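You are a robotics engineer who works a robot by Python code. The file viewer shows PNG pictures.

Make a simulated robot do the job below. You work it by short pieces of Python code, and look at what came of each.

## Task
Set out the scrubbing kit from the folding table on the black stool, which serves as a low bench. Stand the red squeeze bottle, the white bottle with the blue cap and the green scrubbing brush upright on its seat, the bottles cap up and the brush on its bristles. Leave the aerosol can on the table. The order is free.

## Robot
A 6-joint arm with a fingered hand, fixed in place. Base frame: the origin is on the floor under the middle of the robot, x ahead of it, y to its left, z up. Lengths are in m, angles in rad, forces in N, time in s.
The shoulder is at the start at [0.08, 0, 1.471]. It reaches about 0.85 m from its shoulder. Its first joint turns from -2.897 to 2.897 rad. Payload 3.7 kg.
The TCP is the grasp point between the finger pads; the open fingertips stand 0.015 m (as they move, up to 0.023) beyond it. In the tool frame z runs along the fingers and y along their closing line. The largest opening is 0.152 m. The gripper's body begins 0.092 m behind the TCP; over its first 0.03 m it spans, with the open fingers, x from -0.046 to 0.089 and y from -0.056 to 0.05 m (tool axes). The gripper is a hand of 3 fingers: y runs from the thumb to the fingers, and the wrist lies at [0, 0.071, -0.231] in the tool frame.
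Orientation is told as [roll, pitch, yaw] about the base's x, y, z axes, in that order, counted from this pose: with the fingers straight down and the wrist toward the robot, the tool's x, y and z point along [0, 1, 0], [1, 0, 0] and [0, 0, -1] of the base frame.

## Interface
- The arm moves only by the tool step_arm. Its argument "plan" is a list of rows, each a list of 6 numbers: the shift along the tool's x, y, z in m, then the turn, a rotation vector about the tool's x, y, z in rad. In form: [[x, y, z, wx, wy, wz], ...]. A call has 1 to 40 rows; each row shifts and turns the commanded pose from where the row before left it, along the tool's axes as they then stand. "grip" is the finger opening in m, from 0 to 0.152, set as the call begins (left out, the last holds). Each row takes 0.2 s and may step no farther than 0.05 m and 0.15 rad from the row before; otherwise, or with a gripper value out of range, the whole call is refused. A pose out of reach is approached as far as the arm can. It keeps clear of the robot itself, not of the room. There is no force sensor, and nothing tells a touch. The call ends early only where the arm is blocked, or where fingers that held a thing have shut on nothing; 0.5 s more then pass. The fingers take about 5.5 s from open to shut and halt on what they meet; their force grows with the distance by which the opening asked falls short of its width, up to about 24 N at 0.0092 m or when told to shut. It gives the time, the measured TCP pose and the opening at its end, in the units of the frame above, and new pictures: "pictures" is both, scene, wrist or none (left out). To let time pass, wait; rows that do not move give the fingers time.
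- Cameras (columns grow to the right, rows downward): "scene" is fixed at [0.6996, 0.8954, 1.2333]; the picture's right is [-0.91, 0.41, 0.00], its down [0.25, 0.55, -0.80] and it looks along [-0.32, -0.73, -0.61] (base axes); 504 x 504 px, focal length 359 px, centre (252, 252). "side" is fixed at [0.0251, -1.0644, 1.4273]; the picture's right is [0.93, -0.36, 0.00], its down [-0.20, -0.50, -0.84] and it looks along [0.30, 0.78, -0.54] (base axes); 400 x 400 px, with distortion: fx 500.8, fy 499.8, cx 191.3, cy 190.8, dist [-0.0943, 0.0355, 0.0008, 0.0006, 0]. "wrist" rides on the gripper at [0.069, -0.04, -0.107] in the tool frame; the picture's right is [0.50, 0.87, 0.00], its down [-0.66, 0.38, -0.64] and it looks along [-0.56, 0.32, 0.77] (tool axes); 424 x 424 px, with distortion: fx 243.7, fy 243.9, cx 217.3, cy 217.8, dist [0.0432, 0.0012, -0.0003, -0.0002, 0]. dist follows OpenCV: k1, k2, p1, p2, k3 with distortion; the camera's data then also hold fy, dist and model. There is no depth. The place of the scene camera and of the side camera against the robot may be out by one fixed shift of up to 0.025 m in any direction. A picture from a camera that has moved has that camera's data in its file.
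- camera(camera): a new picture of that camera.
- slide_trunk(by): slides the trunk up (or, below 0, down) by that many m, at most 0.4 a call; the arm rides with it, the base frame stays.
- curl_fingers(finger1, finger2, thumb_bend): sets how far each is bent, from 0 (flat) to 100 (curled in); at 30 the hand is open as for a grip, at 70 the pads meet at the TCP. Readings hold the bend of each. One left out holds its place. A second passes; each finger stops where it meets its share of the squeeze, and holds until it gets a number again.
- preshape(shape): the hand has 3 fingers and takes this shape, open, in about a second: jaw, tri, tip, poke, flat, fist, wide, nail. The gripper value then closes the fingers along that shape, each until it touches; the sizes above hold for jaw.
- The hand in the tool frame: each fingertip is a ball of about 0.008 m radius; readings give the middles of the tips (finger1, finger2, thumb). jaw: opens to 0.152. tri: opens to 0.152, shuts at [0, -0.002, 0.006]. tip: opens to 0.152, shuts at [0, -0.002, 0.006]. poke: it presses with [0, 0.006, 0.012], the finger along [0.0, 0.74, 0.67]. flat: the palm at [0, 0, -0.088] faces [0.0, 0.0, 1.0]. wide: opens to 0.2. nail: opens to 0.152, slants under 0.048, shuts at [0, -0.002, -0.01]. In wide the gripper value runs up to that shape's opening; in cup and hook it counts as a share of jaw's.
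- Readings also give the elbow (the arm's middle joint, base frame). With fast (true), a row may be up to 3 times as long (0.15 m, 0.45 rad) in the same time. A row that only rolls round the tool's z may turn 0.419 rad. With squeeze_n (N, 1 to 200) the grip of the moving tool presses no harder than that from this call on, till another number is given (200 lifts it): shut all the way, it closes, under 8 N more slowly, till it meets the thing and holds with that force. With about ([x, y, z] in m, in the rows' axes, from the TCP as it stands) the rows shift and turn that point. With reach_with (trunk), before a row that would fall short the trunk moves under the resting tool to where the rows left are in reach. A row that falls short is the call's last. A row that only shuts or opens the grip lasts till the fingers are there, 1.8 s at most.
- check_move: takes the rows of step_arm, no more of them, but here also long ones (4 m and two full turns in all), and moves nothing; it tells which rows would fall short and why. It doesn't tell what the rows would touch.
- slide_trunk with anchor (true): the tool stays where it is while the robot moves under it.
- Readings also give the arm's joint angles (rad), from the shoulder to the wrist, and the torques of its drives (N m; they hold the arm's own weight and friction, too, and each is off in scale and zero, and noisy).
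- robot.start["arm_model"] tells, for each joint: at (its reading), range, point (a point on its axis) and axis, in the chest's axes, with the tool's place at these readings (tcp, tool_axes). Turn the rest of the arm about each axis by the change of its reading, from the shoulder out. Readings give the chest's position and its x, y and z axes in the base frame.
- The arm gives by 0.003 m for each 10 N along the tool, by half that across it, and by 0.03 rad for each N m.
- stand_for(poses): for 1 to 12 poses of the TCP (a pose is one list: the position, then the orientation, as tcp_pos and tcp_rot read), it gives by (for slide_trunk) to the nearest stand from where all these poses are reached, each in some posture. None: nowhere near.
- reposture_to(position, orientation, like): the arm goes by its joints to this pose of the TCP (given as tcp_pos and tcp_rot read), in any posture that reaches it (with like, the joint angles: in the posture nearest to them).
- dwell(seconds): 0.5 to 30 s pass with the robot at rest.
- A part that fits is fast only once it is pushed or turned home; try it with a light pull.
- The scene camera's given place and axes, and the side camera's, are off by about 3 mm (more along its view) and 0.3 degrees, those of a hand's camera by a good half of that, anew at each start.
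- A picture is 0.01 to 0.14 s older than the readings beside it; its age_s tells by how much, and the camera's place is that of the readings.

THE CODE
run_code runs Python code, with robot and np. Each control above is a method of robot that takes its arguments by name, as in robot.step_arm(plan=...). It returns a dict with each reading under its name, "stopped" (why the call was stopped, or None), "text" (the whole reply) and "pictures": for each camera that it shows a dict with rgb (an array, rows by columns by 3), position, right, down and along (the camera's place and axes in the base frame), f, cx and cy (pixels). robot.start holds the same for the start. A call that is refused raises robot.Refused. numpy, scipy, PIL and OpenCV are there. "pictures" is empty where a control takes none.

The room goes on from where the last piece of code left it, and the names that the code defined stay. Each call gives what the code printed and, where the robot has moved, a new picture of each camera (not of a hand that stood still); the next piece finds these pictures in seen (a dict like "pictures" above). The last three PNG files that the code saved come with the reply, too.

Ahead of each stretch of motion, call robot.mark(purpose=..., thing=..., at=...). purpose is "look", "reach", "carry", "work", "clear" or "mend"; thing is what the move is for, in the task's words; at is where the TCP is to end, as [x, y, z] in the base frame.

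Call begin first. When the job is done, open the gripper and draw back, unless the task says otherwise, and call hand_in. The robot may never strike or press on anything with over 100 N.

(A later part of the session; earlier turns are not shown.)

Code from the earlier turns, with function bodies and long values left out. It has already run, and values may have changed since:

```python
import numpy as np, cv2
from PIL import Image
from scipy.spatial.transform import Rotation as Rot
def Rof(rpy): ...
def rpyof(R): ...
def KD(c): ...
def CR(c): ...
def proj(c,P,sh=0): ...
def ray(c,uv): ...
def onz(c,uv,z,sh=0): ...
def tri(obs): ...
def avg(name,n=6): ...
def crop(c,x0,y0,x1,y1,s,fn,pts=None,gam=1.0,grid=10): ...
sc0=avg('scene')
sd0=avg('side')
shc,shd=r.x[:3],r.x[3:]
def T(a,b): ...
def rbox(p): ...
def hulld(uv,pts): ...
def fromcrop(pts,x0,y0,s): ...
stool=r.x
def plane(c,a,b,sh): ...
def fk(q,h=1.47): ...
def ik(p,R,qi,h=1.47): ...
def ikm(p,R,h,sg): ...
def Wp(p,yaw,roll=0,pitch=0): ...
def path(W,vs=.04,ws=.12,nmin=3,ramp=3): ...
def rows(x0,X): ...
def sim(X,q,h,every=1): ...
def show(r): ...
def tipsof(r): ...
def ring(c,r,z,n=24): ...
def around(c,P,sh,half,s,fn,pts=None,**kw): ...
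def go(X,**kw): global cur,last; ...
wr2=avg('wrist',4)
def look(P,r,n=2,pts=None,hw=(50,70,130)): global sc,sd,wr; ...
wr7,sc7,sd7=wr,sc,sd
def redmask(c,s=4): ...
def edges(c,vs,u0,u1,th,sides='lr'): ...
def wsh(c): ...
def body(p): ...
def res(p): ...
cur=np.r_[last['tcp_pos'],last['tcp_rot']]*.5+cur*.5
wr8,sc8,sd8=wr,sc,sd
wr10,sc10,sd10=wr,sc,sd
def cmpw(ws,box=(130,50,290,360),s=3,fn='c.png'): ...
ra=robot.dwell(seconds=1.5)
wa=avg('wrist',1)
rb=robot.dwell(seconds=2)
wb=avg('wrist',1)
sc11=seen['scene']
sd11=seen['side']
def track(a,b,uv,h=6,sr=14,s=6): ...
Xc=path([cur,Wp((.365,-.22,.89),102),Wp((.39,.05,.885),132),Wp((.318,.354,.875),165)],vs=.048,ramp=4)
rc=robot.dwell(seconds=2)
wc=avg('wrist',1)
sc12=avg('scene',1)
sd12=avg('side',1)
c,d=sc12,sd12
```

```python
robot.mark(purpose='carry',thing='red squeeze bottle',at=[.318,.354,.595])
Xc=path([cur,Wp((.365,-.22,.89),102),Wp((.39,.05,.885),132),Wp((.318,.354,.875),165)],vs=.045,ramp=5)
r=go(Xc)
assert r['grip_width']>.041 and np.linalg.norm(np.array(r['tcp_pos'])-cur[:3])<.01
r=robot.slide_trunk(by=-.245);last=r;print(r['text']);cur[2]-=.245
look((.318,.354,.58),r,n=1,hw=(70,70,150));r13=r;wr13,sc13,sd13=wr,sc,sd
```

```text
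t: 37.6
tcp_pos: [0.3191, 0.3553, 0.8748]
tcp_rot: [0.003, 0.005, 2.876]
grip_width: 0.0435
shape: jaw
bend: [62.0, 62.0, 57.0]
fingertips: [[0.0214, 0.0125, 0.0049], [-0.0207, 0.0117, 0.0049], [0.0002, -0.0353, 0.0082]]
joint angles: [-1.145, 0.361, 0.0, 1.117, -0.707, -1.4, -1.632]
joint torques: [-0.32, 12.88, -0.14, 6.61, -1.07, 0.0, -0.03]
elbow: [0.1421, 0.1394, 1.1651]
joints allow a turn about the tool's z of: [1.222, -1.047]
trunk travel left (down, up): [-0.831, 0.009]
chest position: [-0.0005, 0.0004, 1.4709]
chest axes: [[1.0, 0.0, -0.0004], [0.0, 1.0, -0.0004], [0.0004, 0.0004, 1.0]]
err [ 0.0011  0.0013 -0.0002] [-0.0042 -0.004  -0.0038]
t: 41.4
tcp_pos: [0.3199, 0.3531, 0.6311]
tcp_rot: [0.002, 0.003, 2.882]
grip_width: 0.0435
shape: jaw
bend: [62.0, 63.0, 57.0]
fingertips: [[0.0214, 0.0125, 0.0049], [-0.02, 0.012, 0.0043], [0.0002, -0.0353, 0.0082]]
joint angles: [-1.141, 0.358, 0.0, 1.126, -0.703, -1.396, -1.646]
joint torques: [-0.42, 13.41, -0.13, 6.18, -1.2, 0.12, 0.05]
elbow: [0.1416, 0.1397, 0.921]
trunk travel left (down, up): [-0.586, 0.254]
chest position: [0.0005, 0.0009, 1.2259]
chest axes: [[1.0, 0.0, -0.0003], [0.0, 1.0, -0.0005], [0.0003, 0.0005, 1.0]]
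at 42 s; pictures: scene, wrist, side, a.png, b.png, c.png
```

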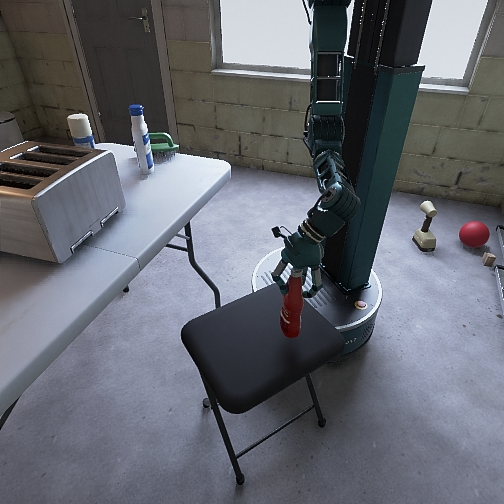

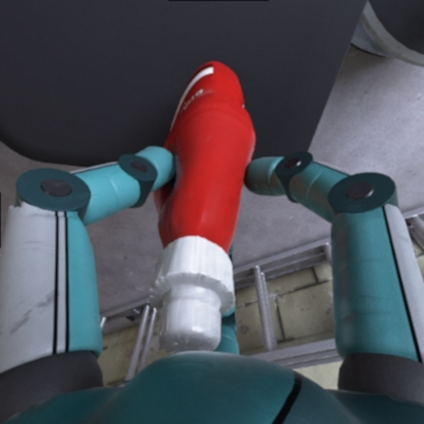

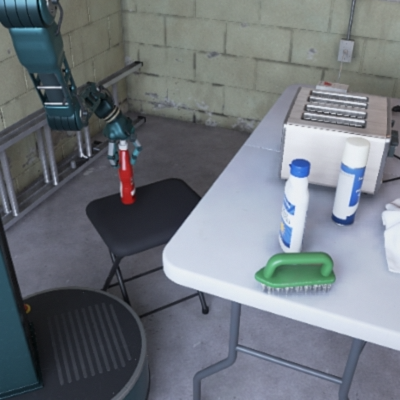

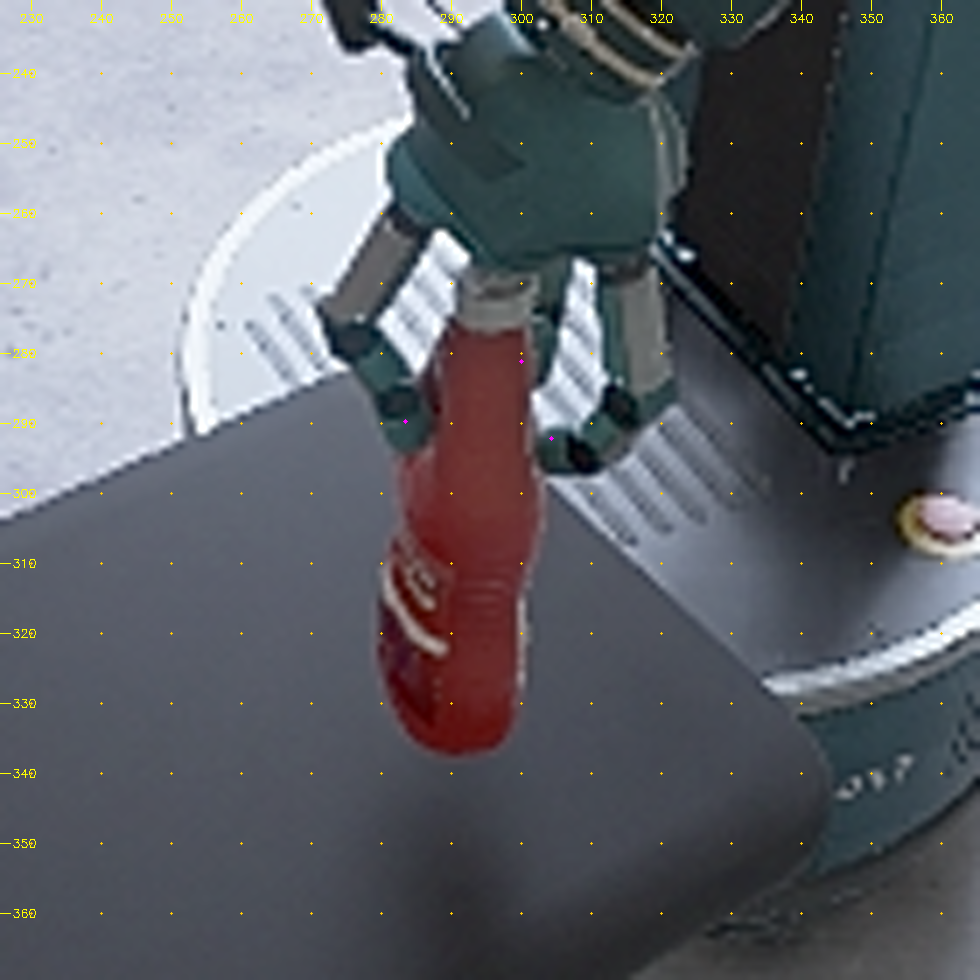

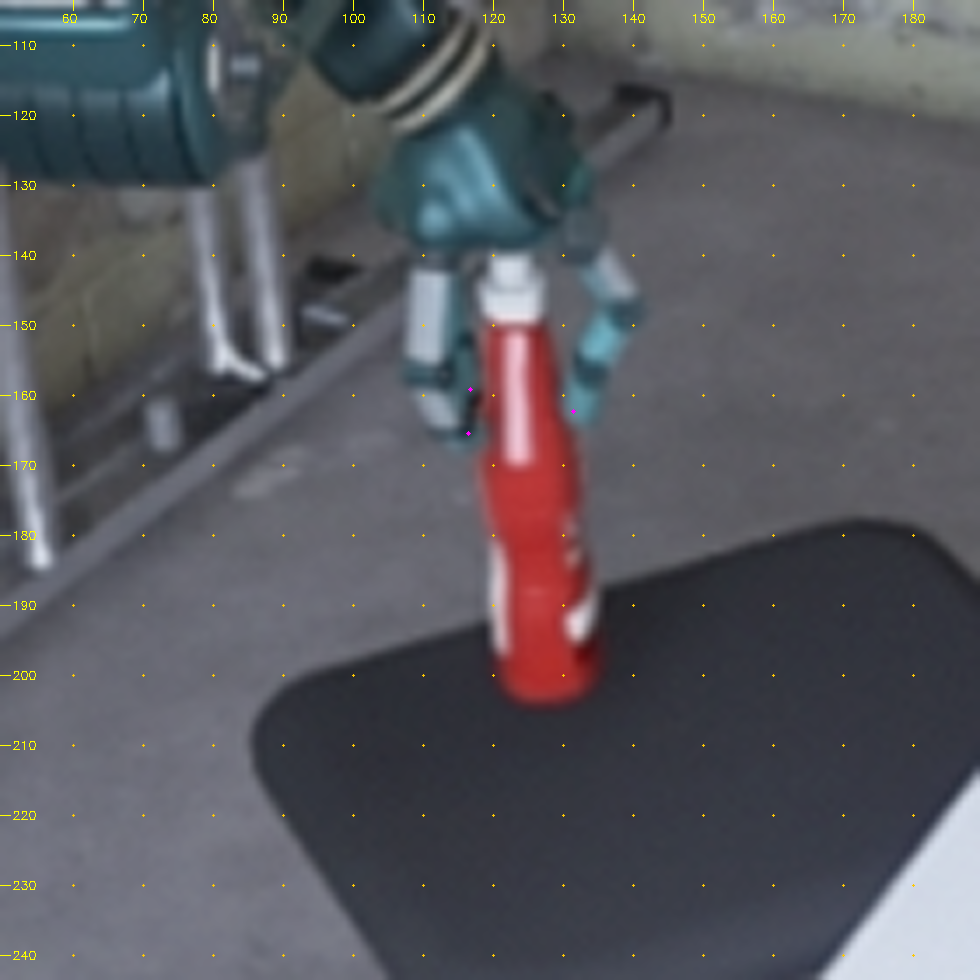

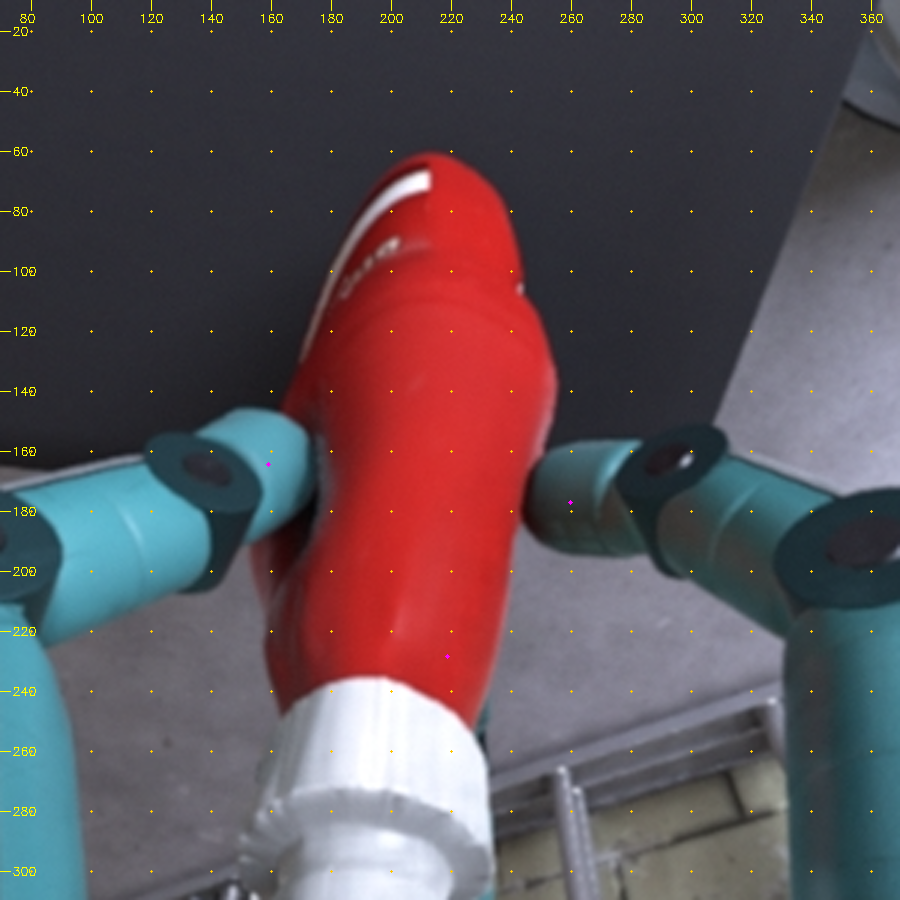

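```python
def sec(a,b,z,n=2.5,k=48):
    t=np.linspace(0,2*np.pi,k,endpoint=False);return np.c_[a*np.sign(np.cos(t))*np.abs(np.cos(t))**(2/n),b*np.sign(np.sin(t))*np.abs(np.sin(t))**(2/n),np.full(k,z)]
redlow=np.vstack([sec(.034,.019,0),sec(.037,.022,.005),sec(.0385,.023,.04)])
redmid=np.vstack([sec(.0385,.024,.112),sec(.037,.023,.13)])
redcap=np.vstack([sec(.0145,.0145,.193,2),sec(.0145,.0145,.208,2)])
def place(P,p): return P@(Rot.from_rotvec([p[3],p[4],0])*Rot.from_euler('z',p[5])).as_matrix().T+p[:3]
pu=np.array([.3567,-.2922,.71,0,0,.12])
allp=np.vstack([redlow[:96],redcap])
a=crop(wr8,140,40,290,360,4,None,proj(wr8,place(allp,pu)[::2],wsh(wr8)),grid=20)
pn=np.array([.33,.35,.485,0,0,.12+np.radians(68)])
b=crop(wr13,140,40,290,360,4,None,proj(wr13,place(allp,pn)[::2],wsh(wr13)),grid=20,gam=.7)
Image.fromarray(np.hstack([a,b])).save('c.png')
a=crop(sc13,270,260,320,345,12,None,proj(sc13,place(allp,pn)[::3],shc),gam=.7);b=crop(sd13,100,130,150,215,12,None,proj(sd13,place(allp,pn)[::3],shd))
Image.fromarray(np.hstack([a,b])).save('a.png')
P=rbox(stool);crop(wr13,0,0,424,220,3,'b.png',proj(wr13,P[P[:,1]>.33],wsh(wr13)),gam=.6,grid=20)
```

```text
at 42 s; pictures: c.png, a.png, b.png
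```

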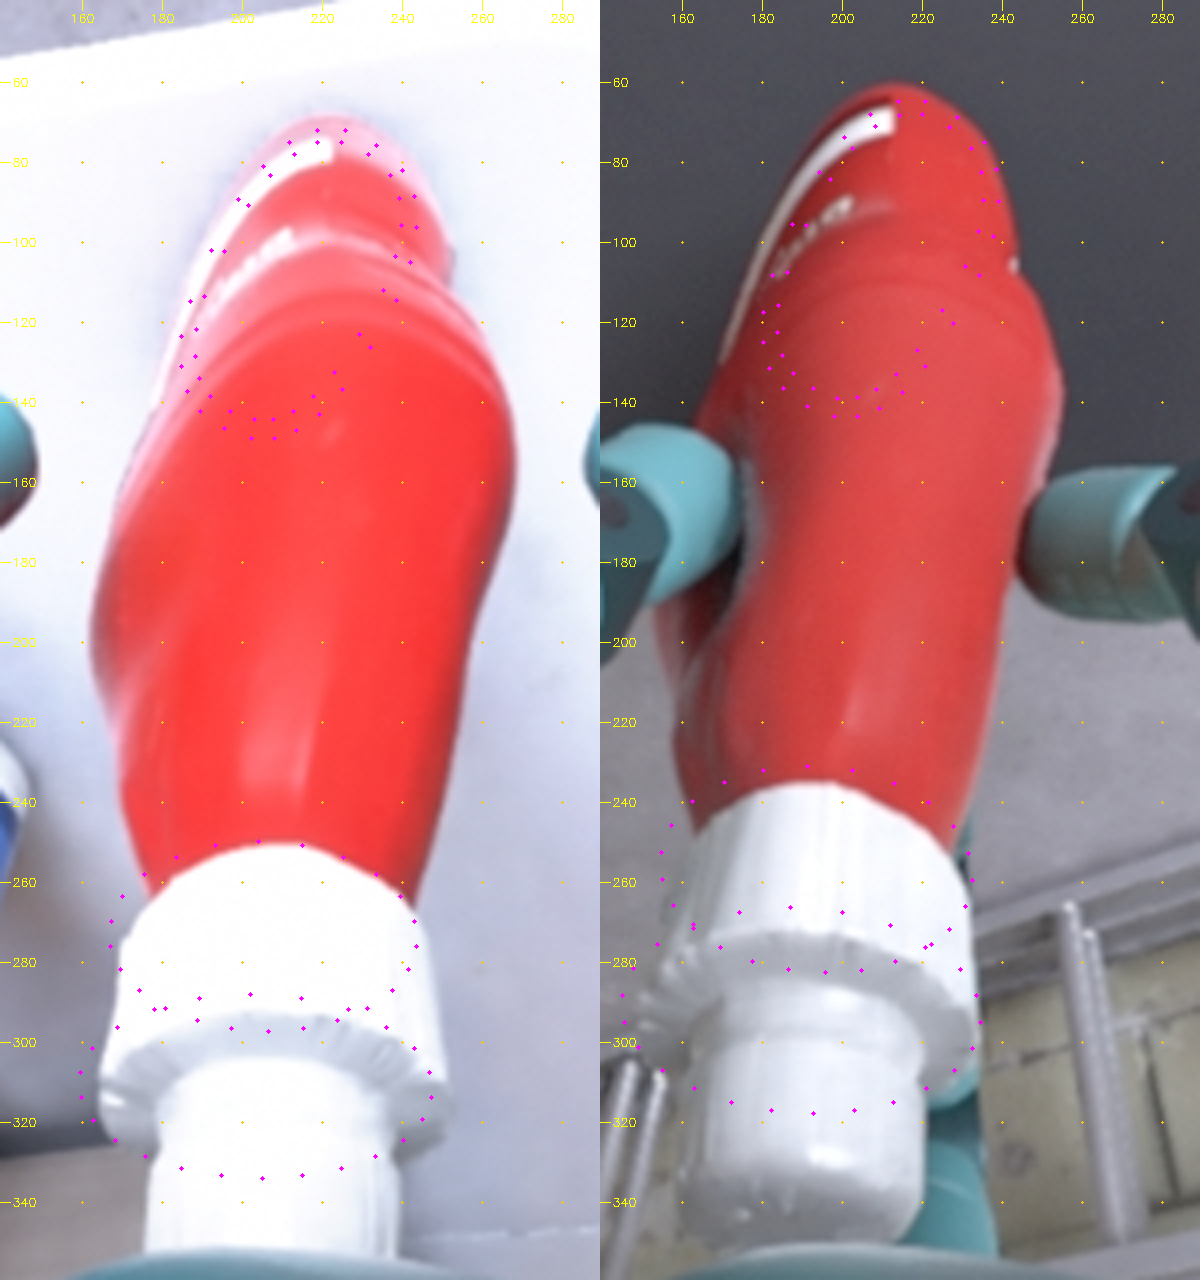

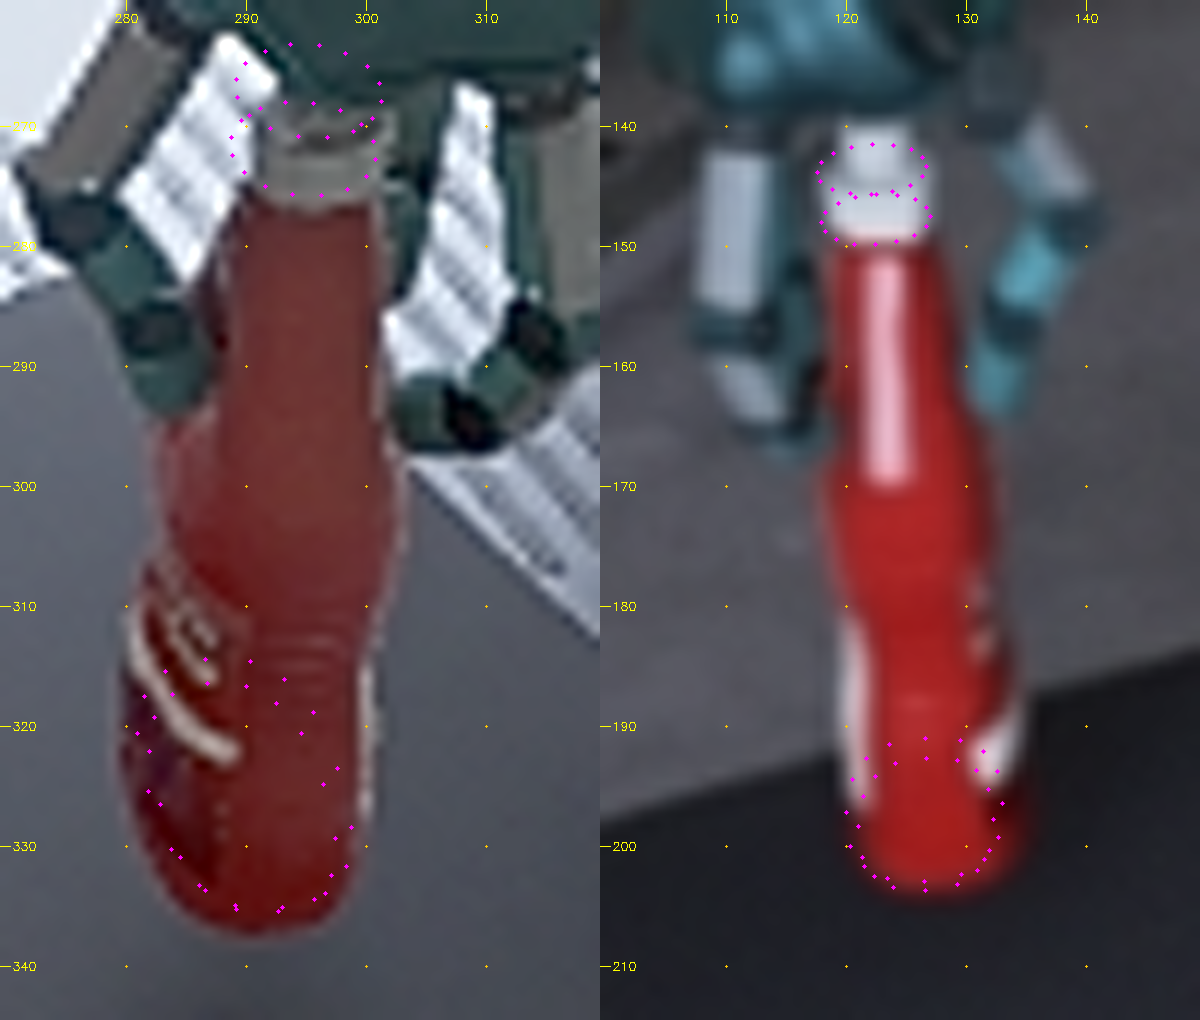

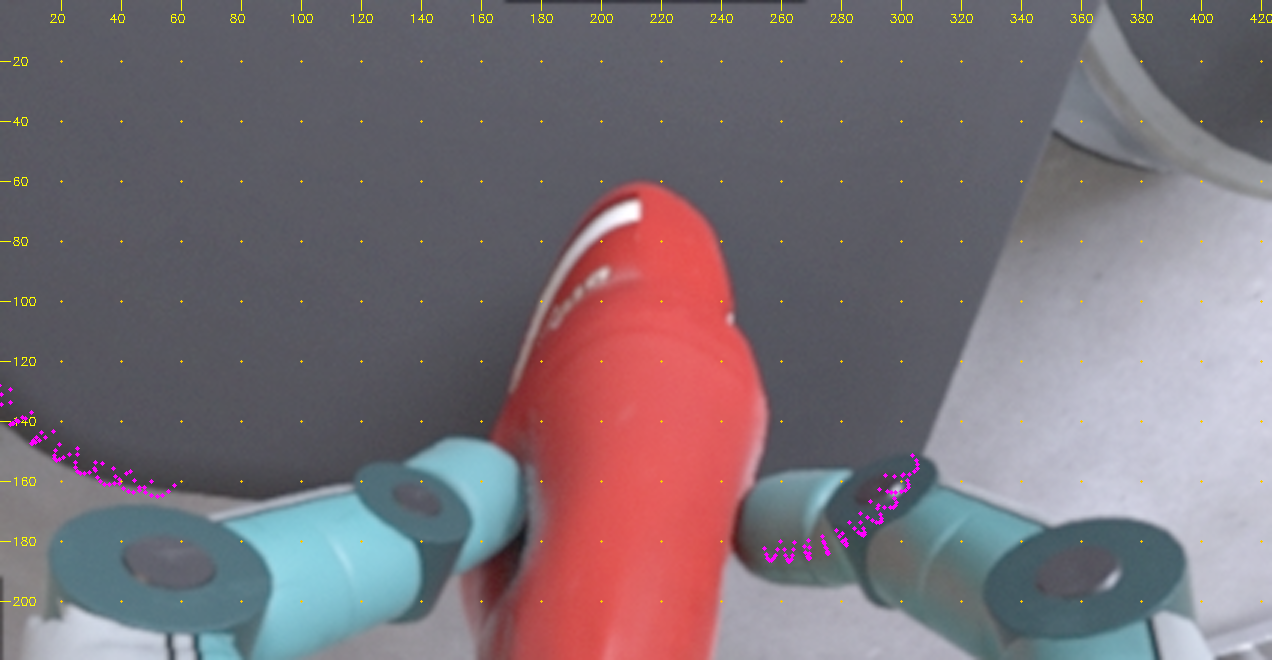

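```python
G=cur.copy();G[2]=.592
robot.mark(purpose='carry',thing='red squeeze bottle',at=list(G[:3]))
X=np.array([np.r_[cur[:2],z,cur[3:]] for z in (.626,.618,.610,.604,.600,.597,.594,.592)])
r=go(X)
look((.325,.35,.53),r,n=1,hw=(55,55,150));r14=r;wr14,sc14,sd14=wr,sc,sd
cmpw([wr13,wr14],s=4,box=(130,40,290,360))
```

```text
t: 43.5
tcp_pos: [0.3203, 0.3549, 0.5968]
tcp_rot: [-0.002, 0.008, 2.881]
grip_width: 0.0438
shape: jaw
bend: [62.0, 64.0, 57.0]
fingertips: [[0.0205, 0.012, 0.004], [-0.0189, 0.0108, 0.0048], [0.0002, -0.0353, 0.0082]]
joint angles: [-1.143, 0.407, 0.0, 0.908, -0.735, -1.267, -1.525]
joint torques: [-0.75, 10.42, -0.16, 3.9, -0.37, 0.32, 0.19]
elbow: [0.1473, 0.1534, 0.9266]
joints allow a turn about the tool's z of: [0.524, -1.047]
trunk travel left (down, up): [-0.586, 0.254]
chest position: [-0.001, -0.0002, 1.2261]
chest axes: [[1.0, -0.0001, 0.0004], [0.0001, 1.0, 0.0004], [-0.0004, -0.0004, 1.0]]
err [0.0023 0.0009 0.0048] [-0.0001 -0.0082  0.0012]
at 44 s; pictures: scene, wrist, side, a.png, b.png, c.png
```

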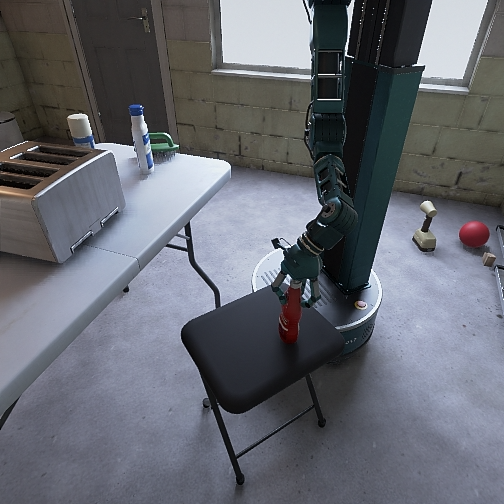

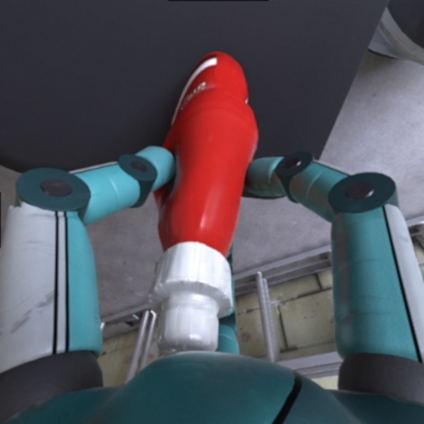

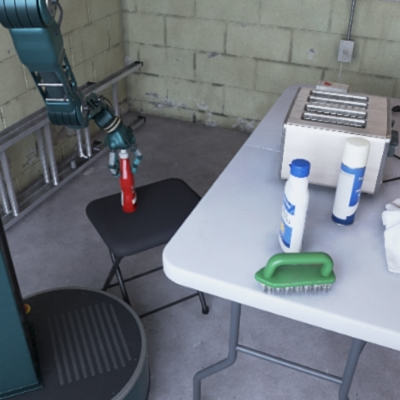

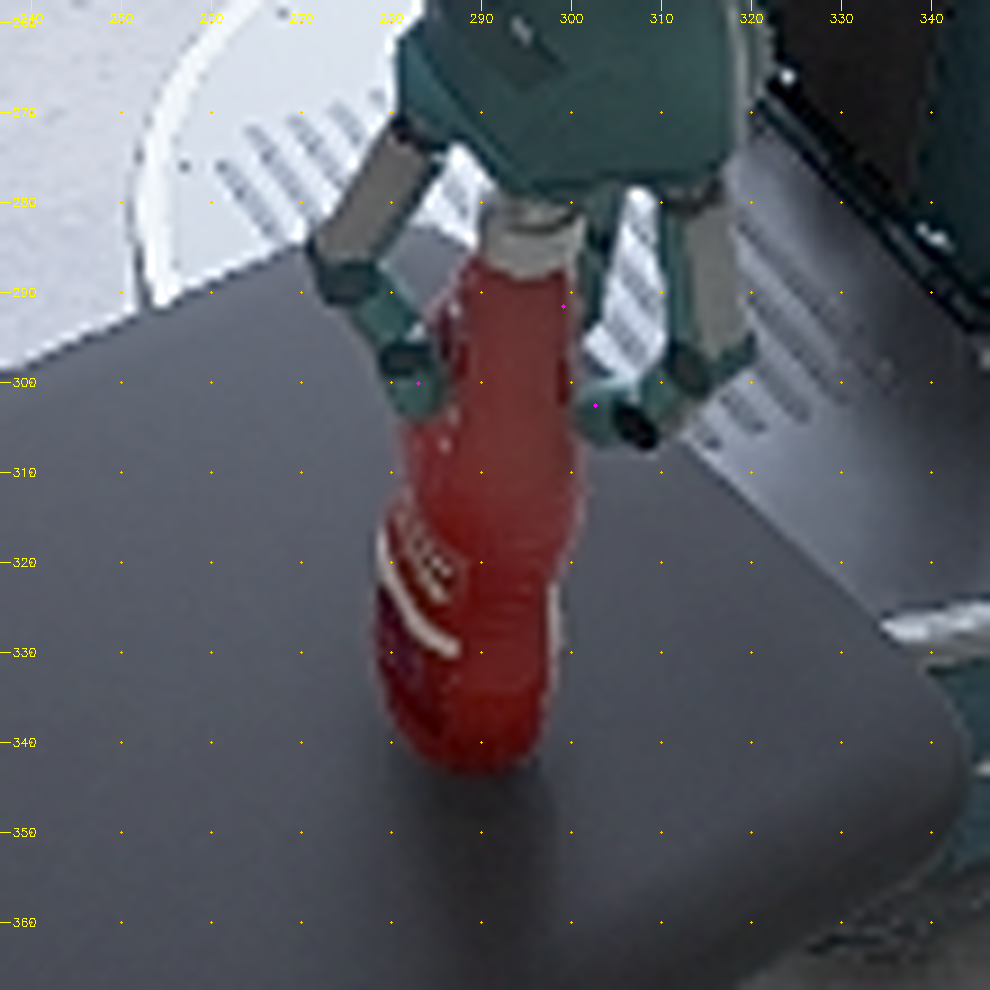

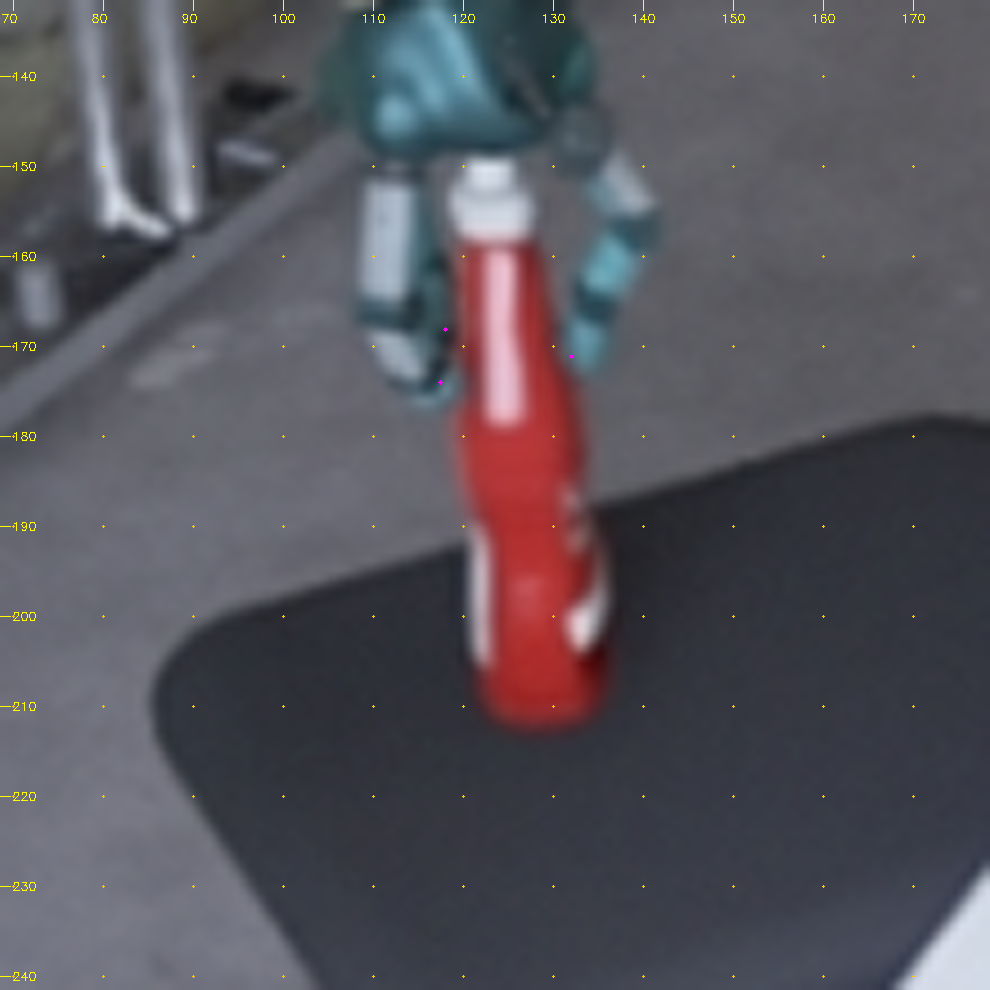

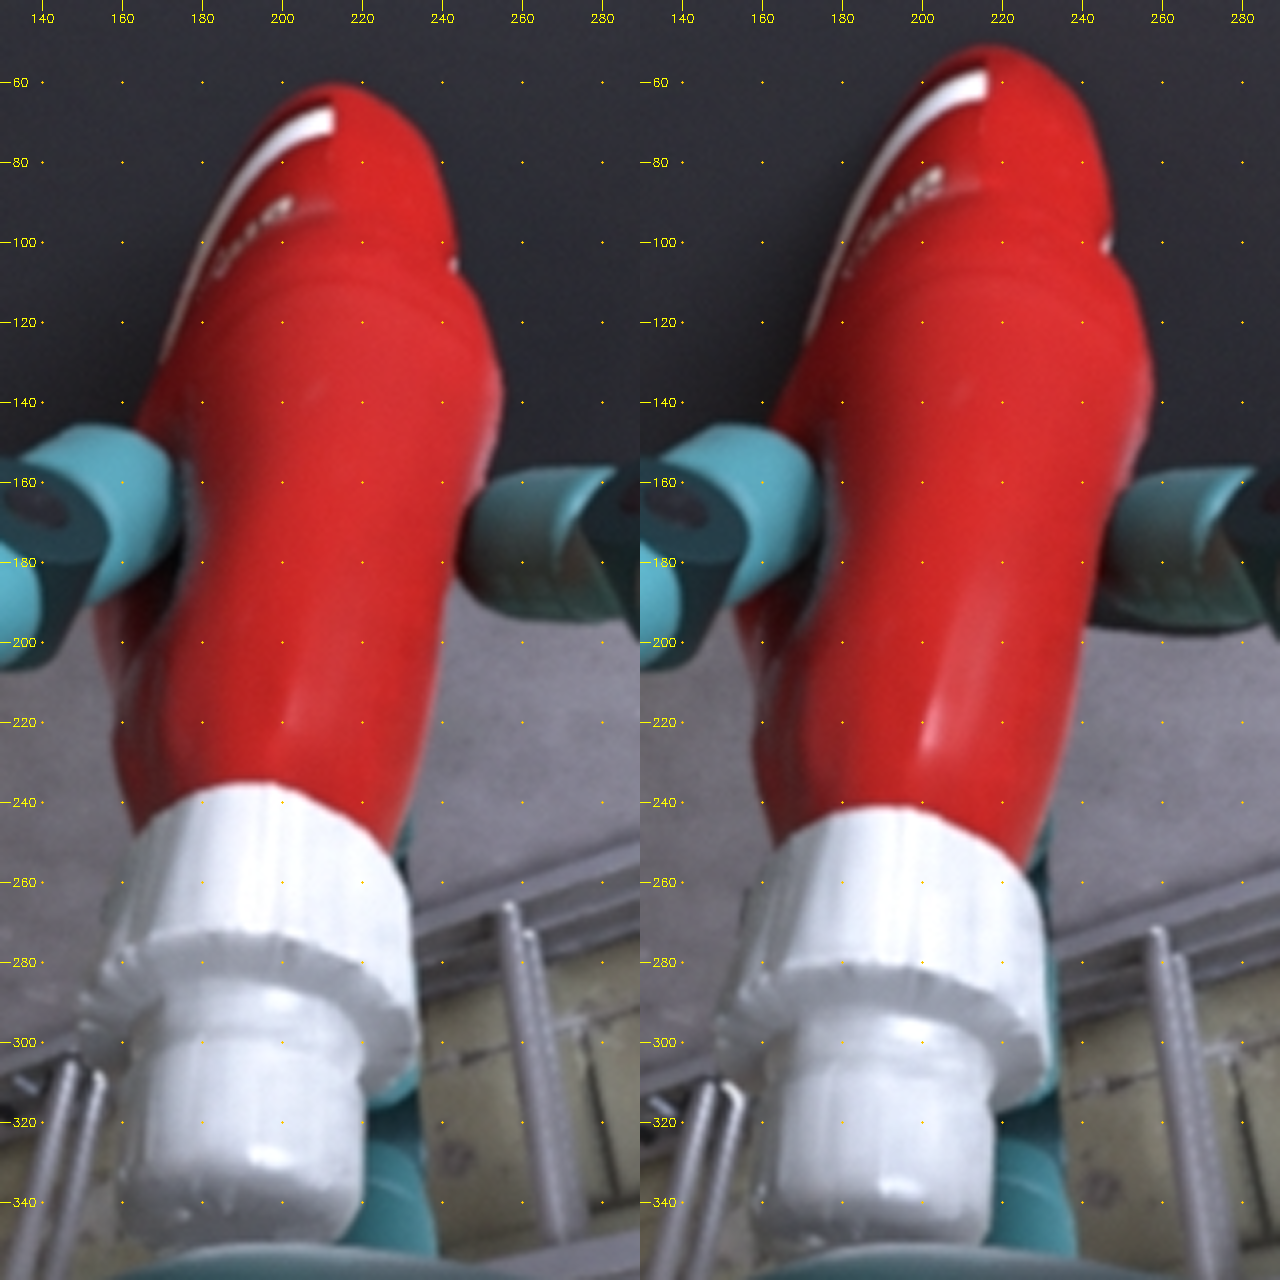

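```python
G=cur.copy();G[:3]+=[0.0,-.005,.003]
robot.mark(purpose='clear',thing='red squeeze bottle',at=list(G[:3]))
r=go(np.array([G]*4),grip=.095)
look((.325,.35,.55),r,n=1,hw=(55,55,150));r15=r;wr15,sc15,sd15=wr,sc,sd
```

```text
t: 44.7
tcp_pos: [0.3198, 0.349, 0.5953]
tcp_rot: [0.003, 0.005, 2.884]
grip_width: 0.096
shape: jaw
bend: [45.0, 45.0, 45.0]
fingertips: [[0.0493, 0.0282, 0.0061], [-0.0482, 0.0279, 0.0063], [-0.0003, -0.0558, 0.0059]]
joint angles: [-1.14, 0.384, 0.0, 0.941, -0.73, -1.274, -1.539]
joint torques: [-0.28, 10.74, -0.14, 4.71, -0.67, -0.07, -0.02]
elbow: [0.1482, 0.1467, 0.922]
joints allow a turn about the tool's z of: [0.698, -1.047]
trunk travel left (down, up): [-0.586, 0.254]
chest position: [-0.0006, 0.0003, 1.2259]
chest axes: [[1.0, 0.0001, 0.0], [-0.0001, 1.0, 0.0], [0.0, 0.0, 1.0]]
err [0.0018 0.     0.0003] [-0.0042 -0.0041  0.0042]
at 46 s; pictures: scene, wrist, side, a.png, b.png, c.png
```

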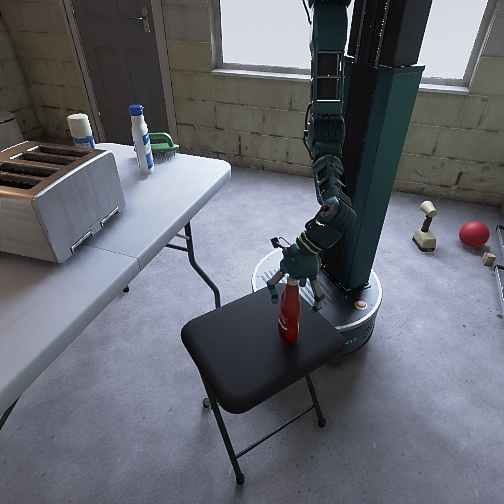

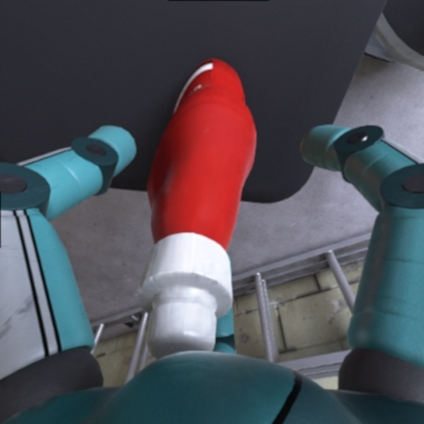

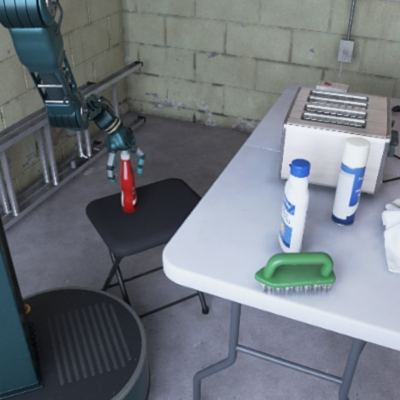

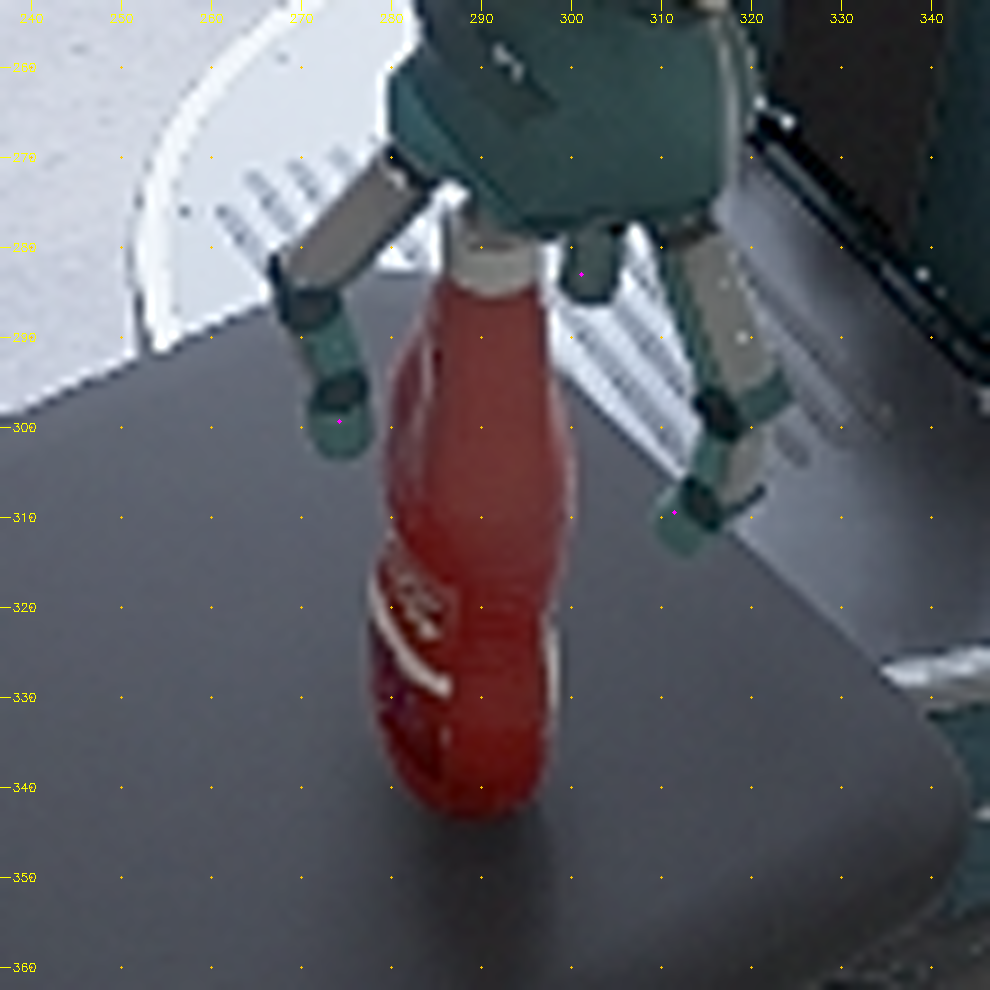

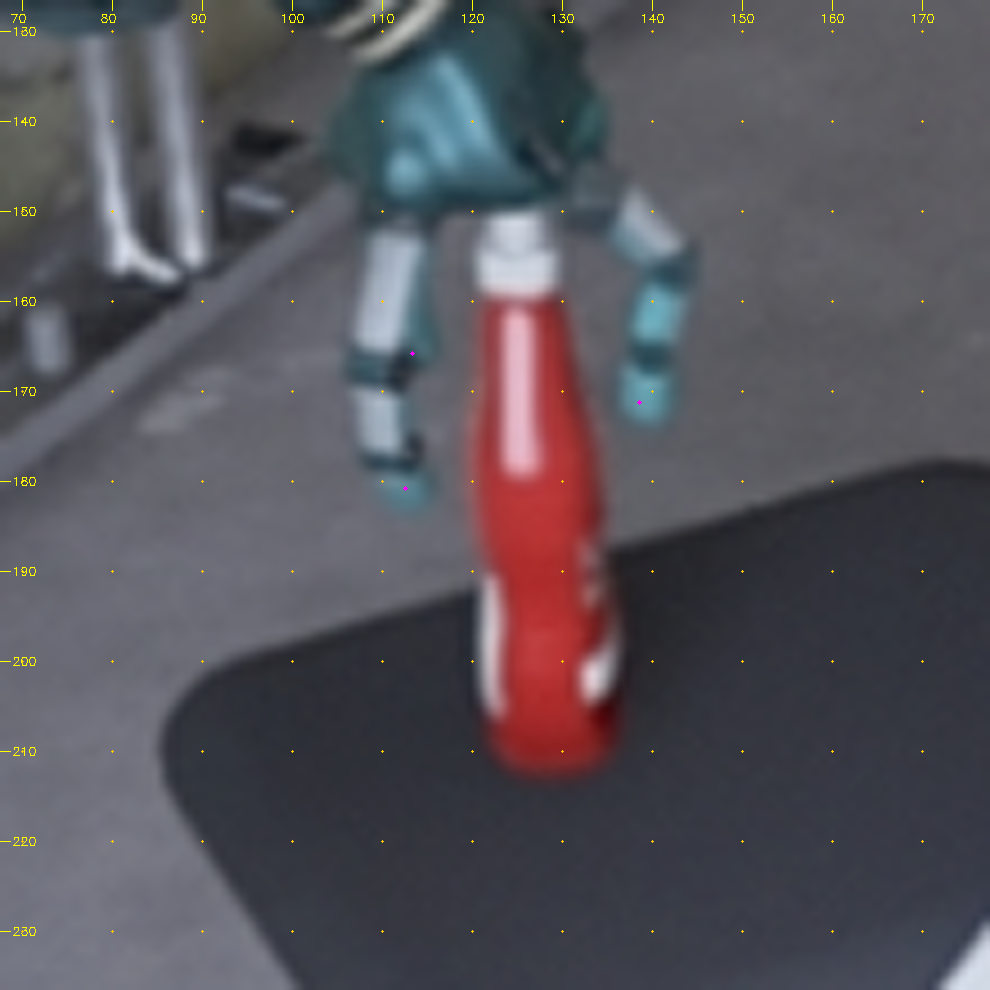

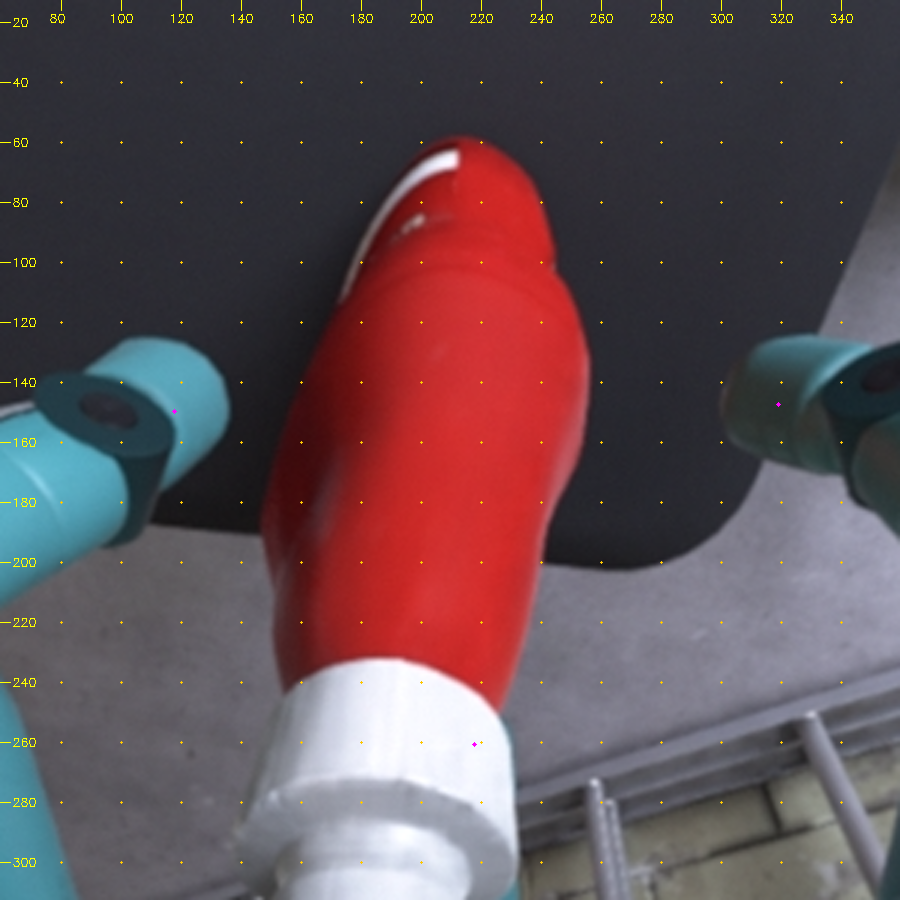

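```python
whi=np.vstack([sec(.036,.02,0.002,2.6,24),sec(.038,.021,.125,2.6,24),sec(.0185,.0185,.192,2,24),sec(.0185,.0185,.213,2,24)])
pw=np.array([.55,-.305,.71,0,0,np.radians(73)])
a=crop(wr7,115,190,215,370,6,None,proj(wr7,place(whi,pw),wsh(wr7)),gam=2.5,grid=10)
b=crop(wr2,90,160,190,340,6,None,proj(wr2,place(whi,pw),wsh(wr2)),gam=2.5,grid=10)
Image.fromarray(np.hstack([a,b])).save('c.png')
a=crop(sc0,115,90,170,195,10,None,proj(sc0,place(whi,pw),shc));b=crop(sd0,265,152,320,257,10,None,proj(sd0,place(whi,pw),shd),gam=1.6)
Image.fromarray(np.hstack([a,b])).save('a.png')
```

```text
at 46 s; pictures: c.png, a.png
```

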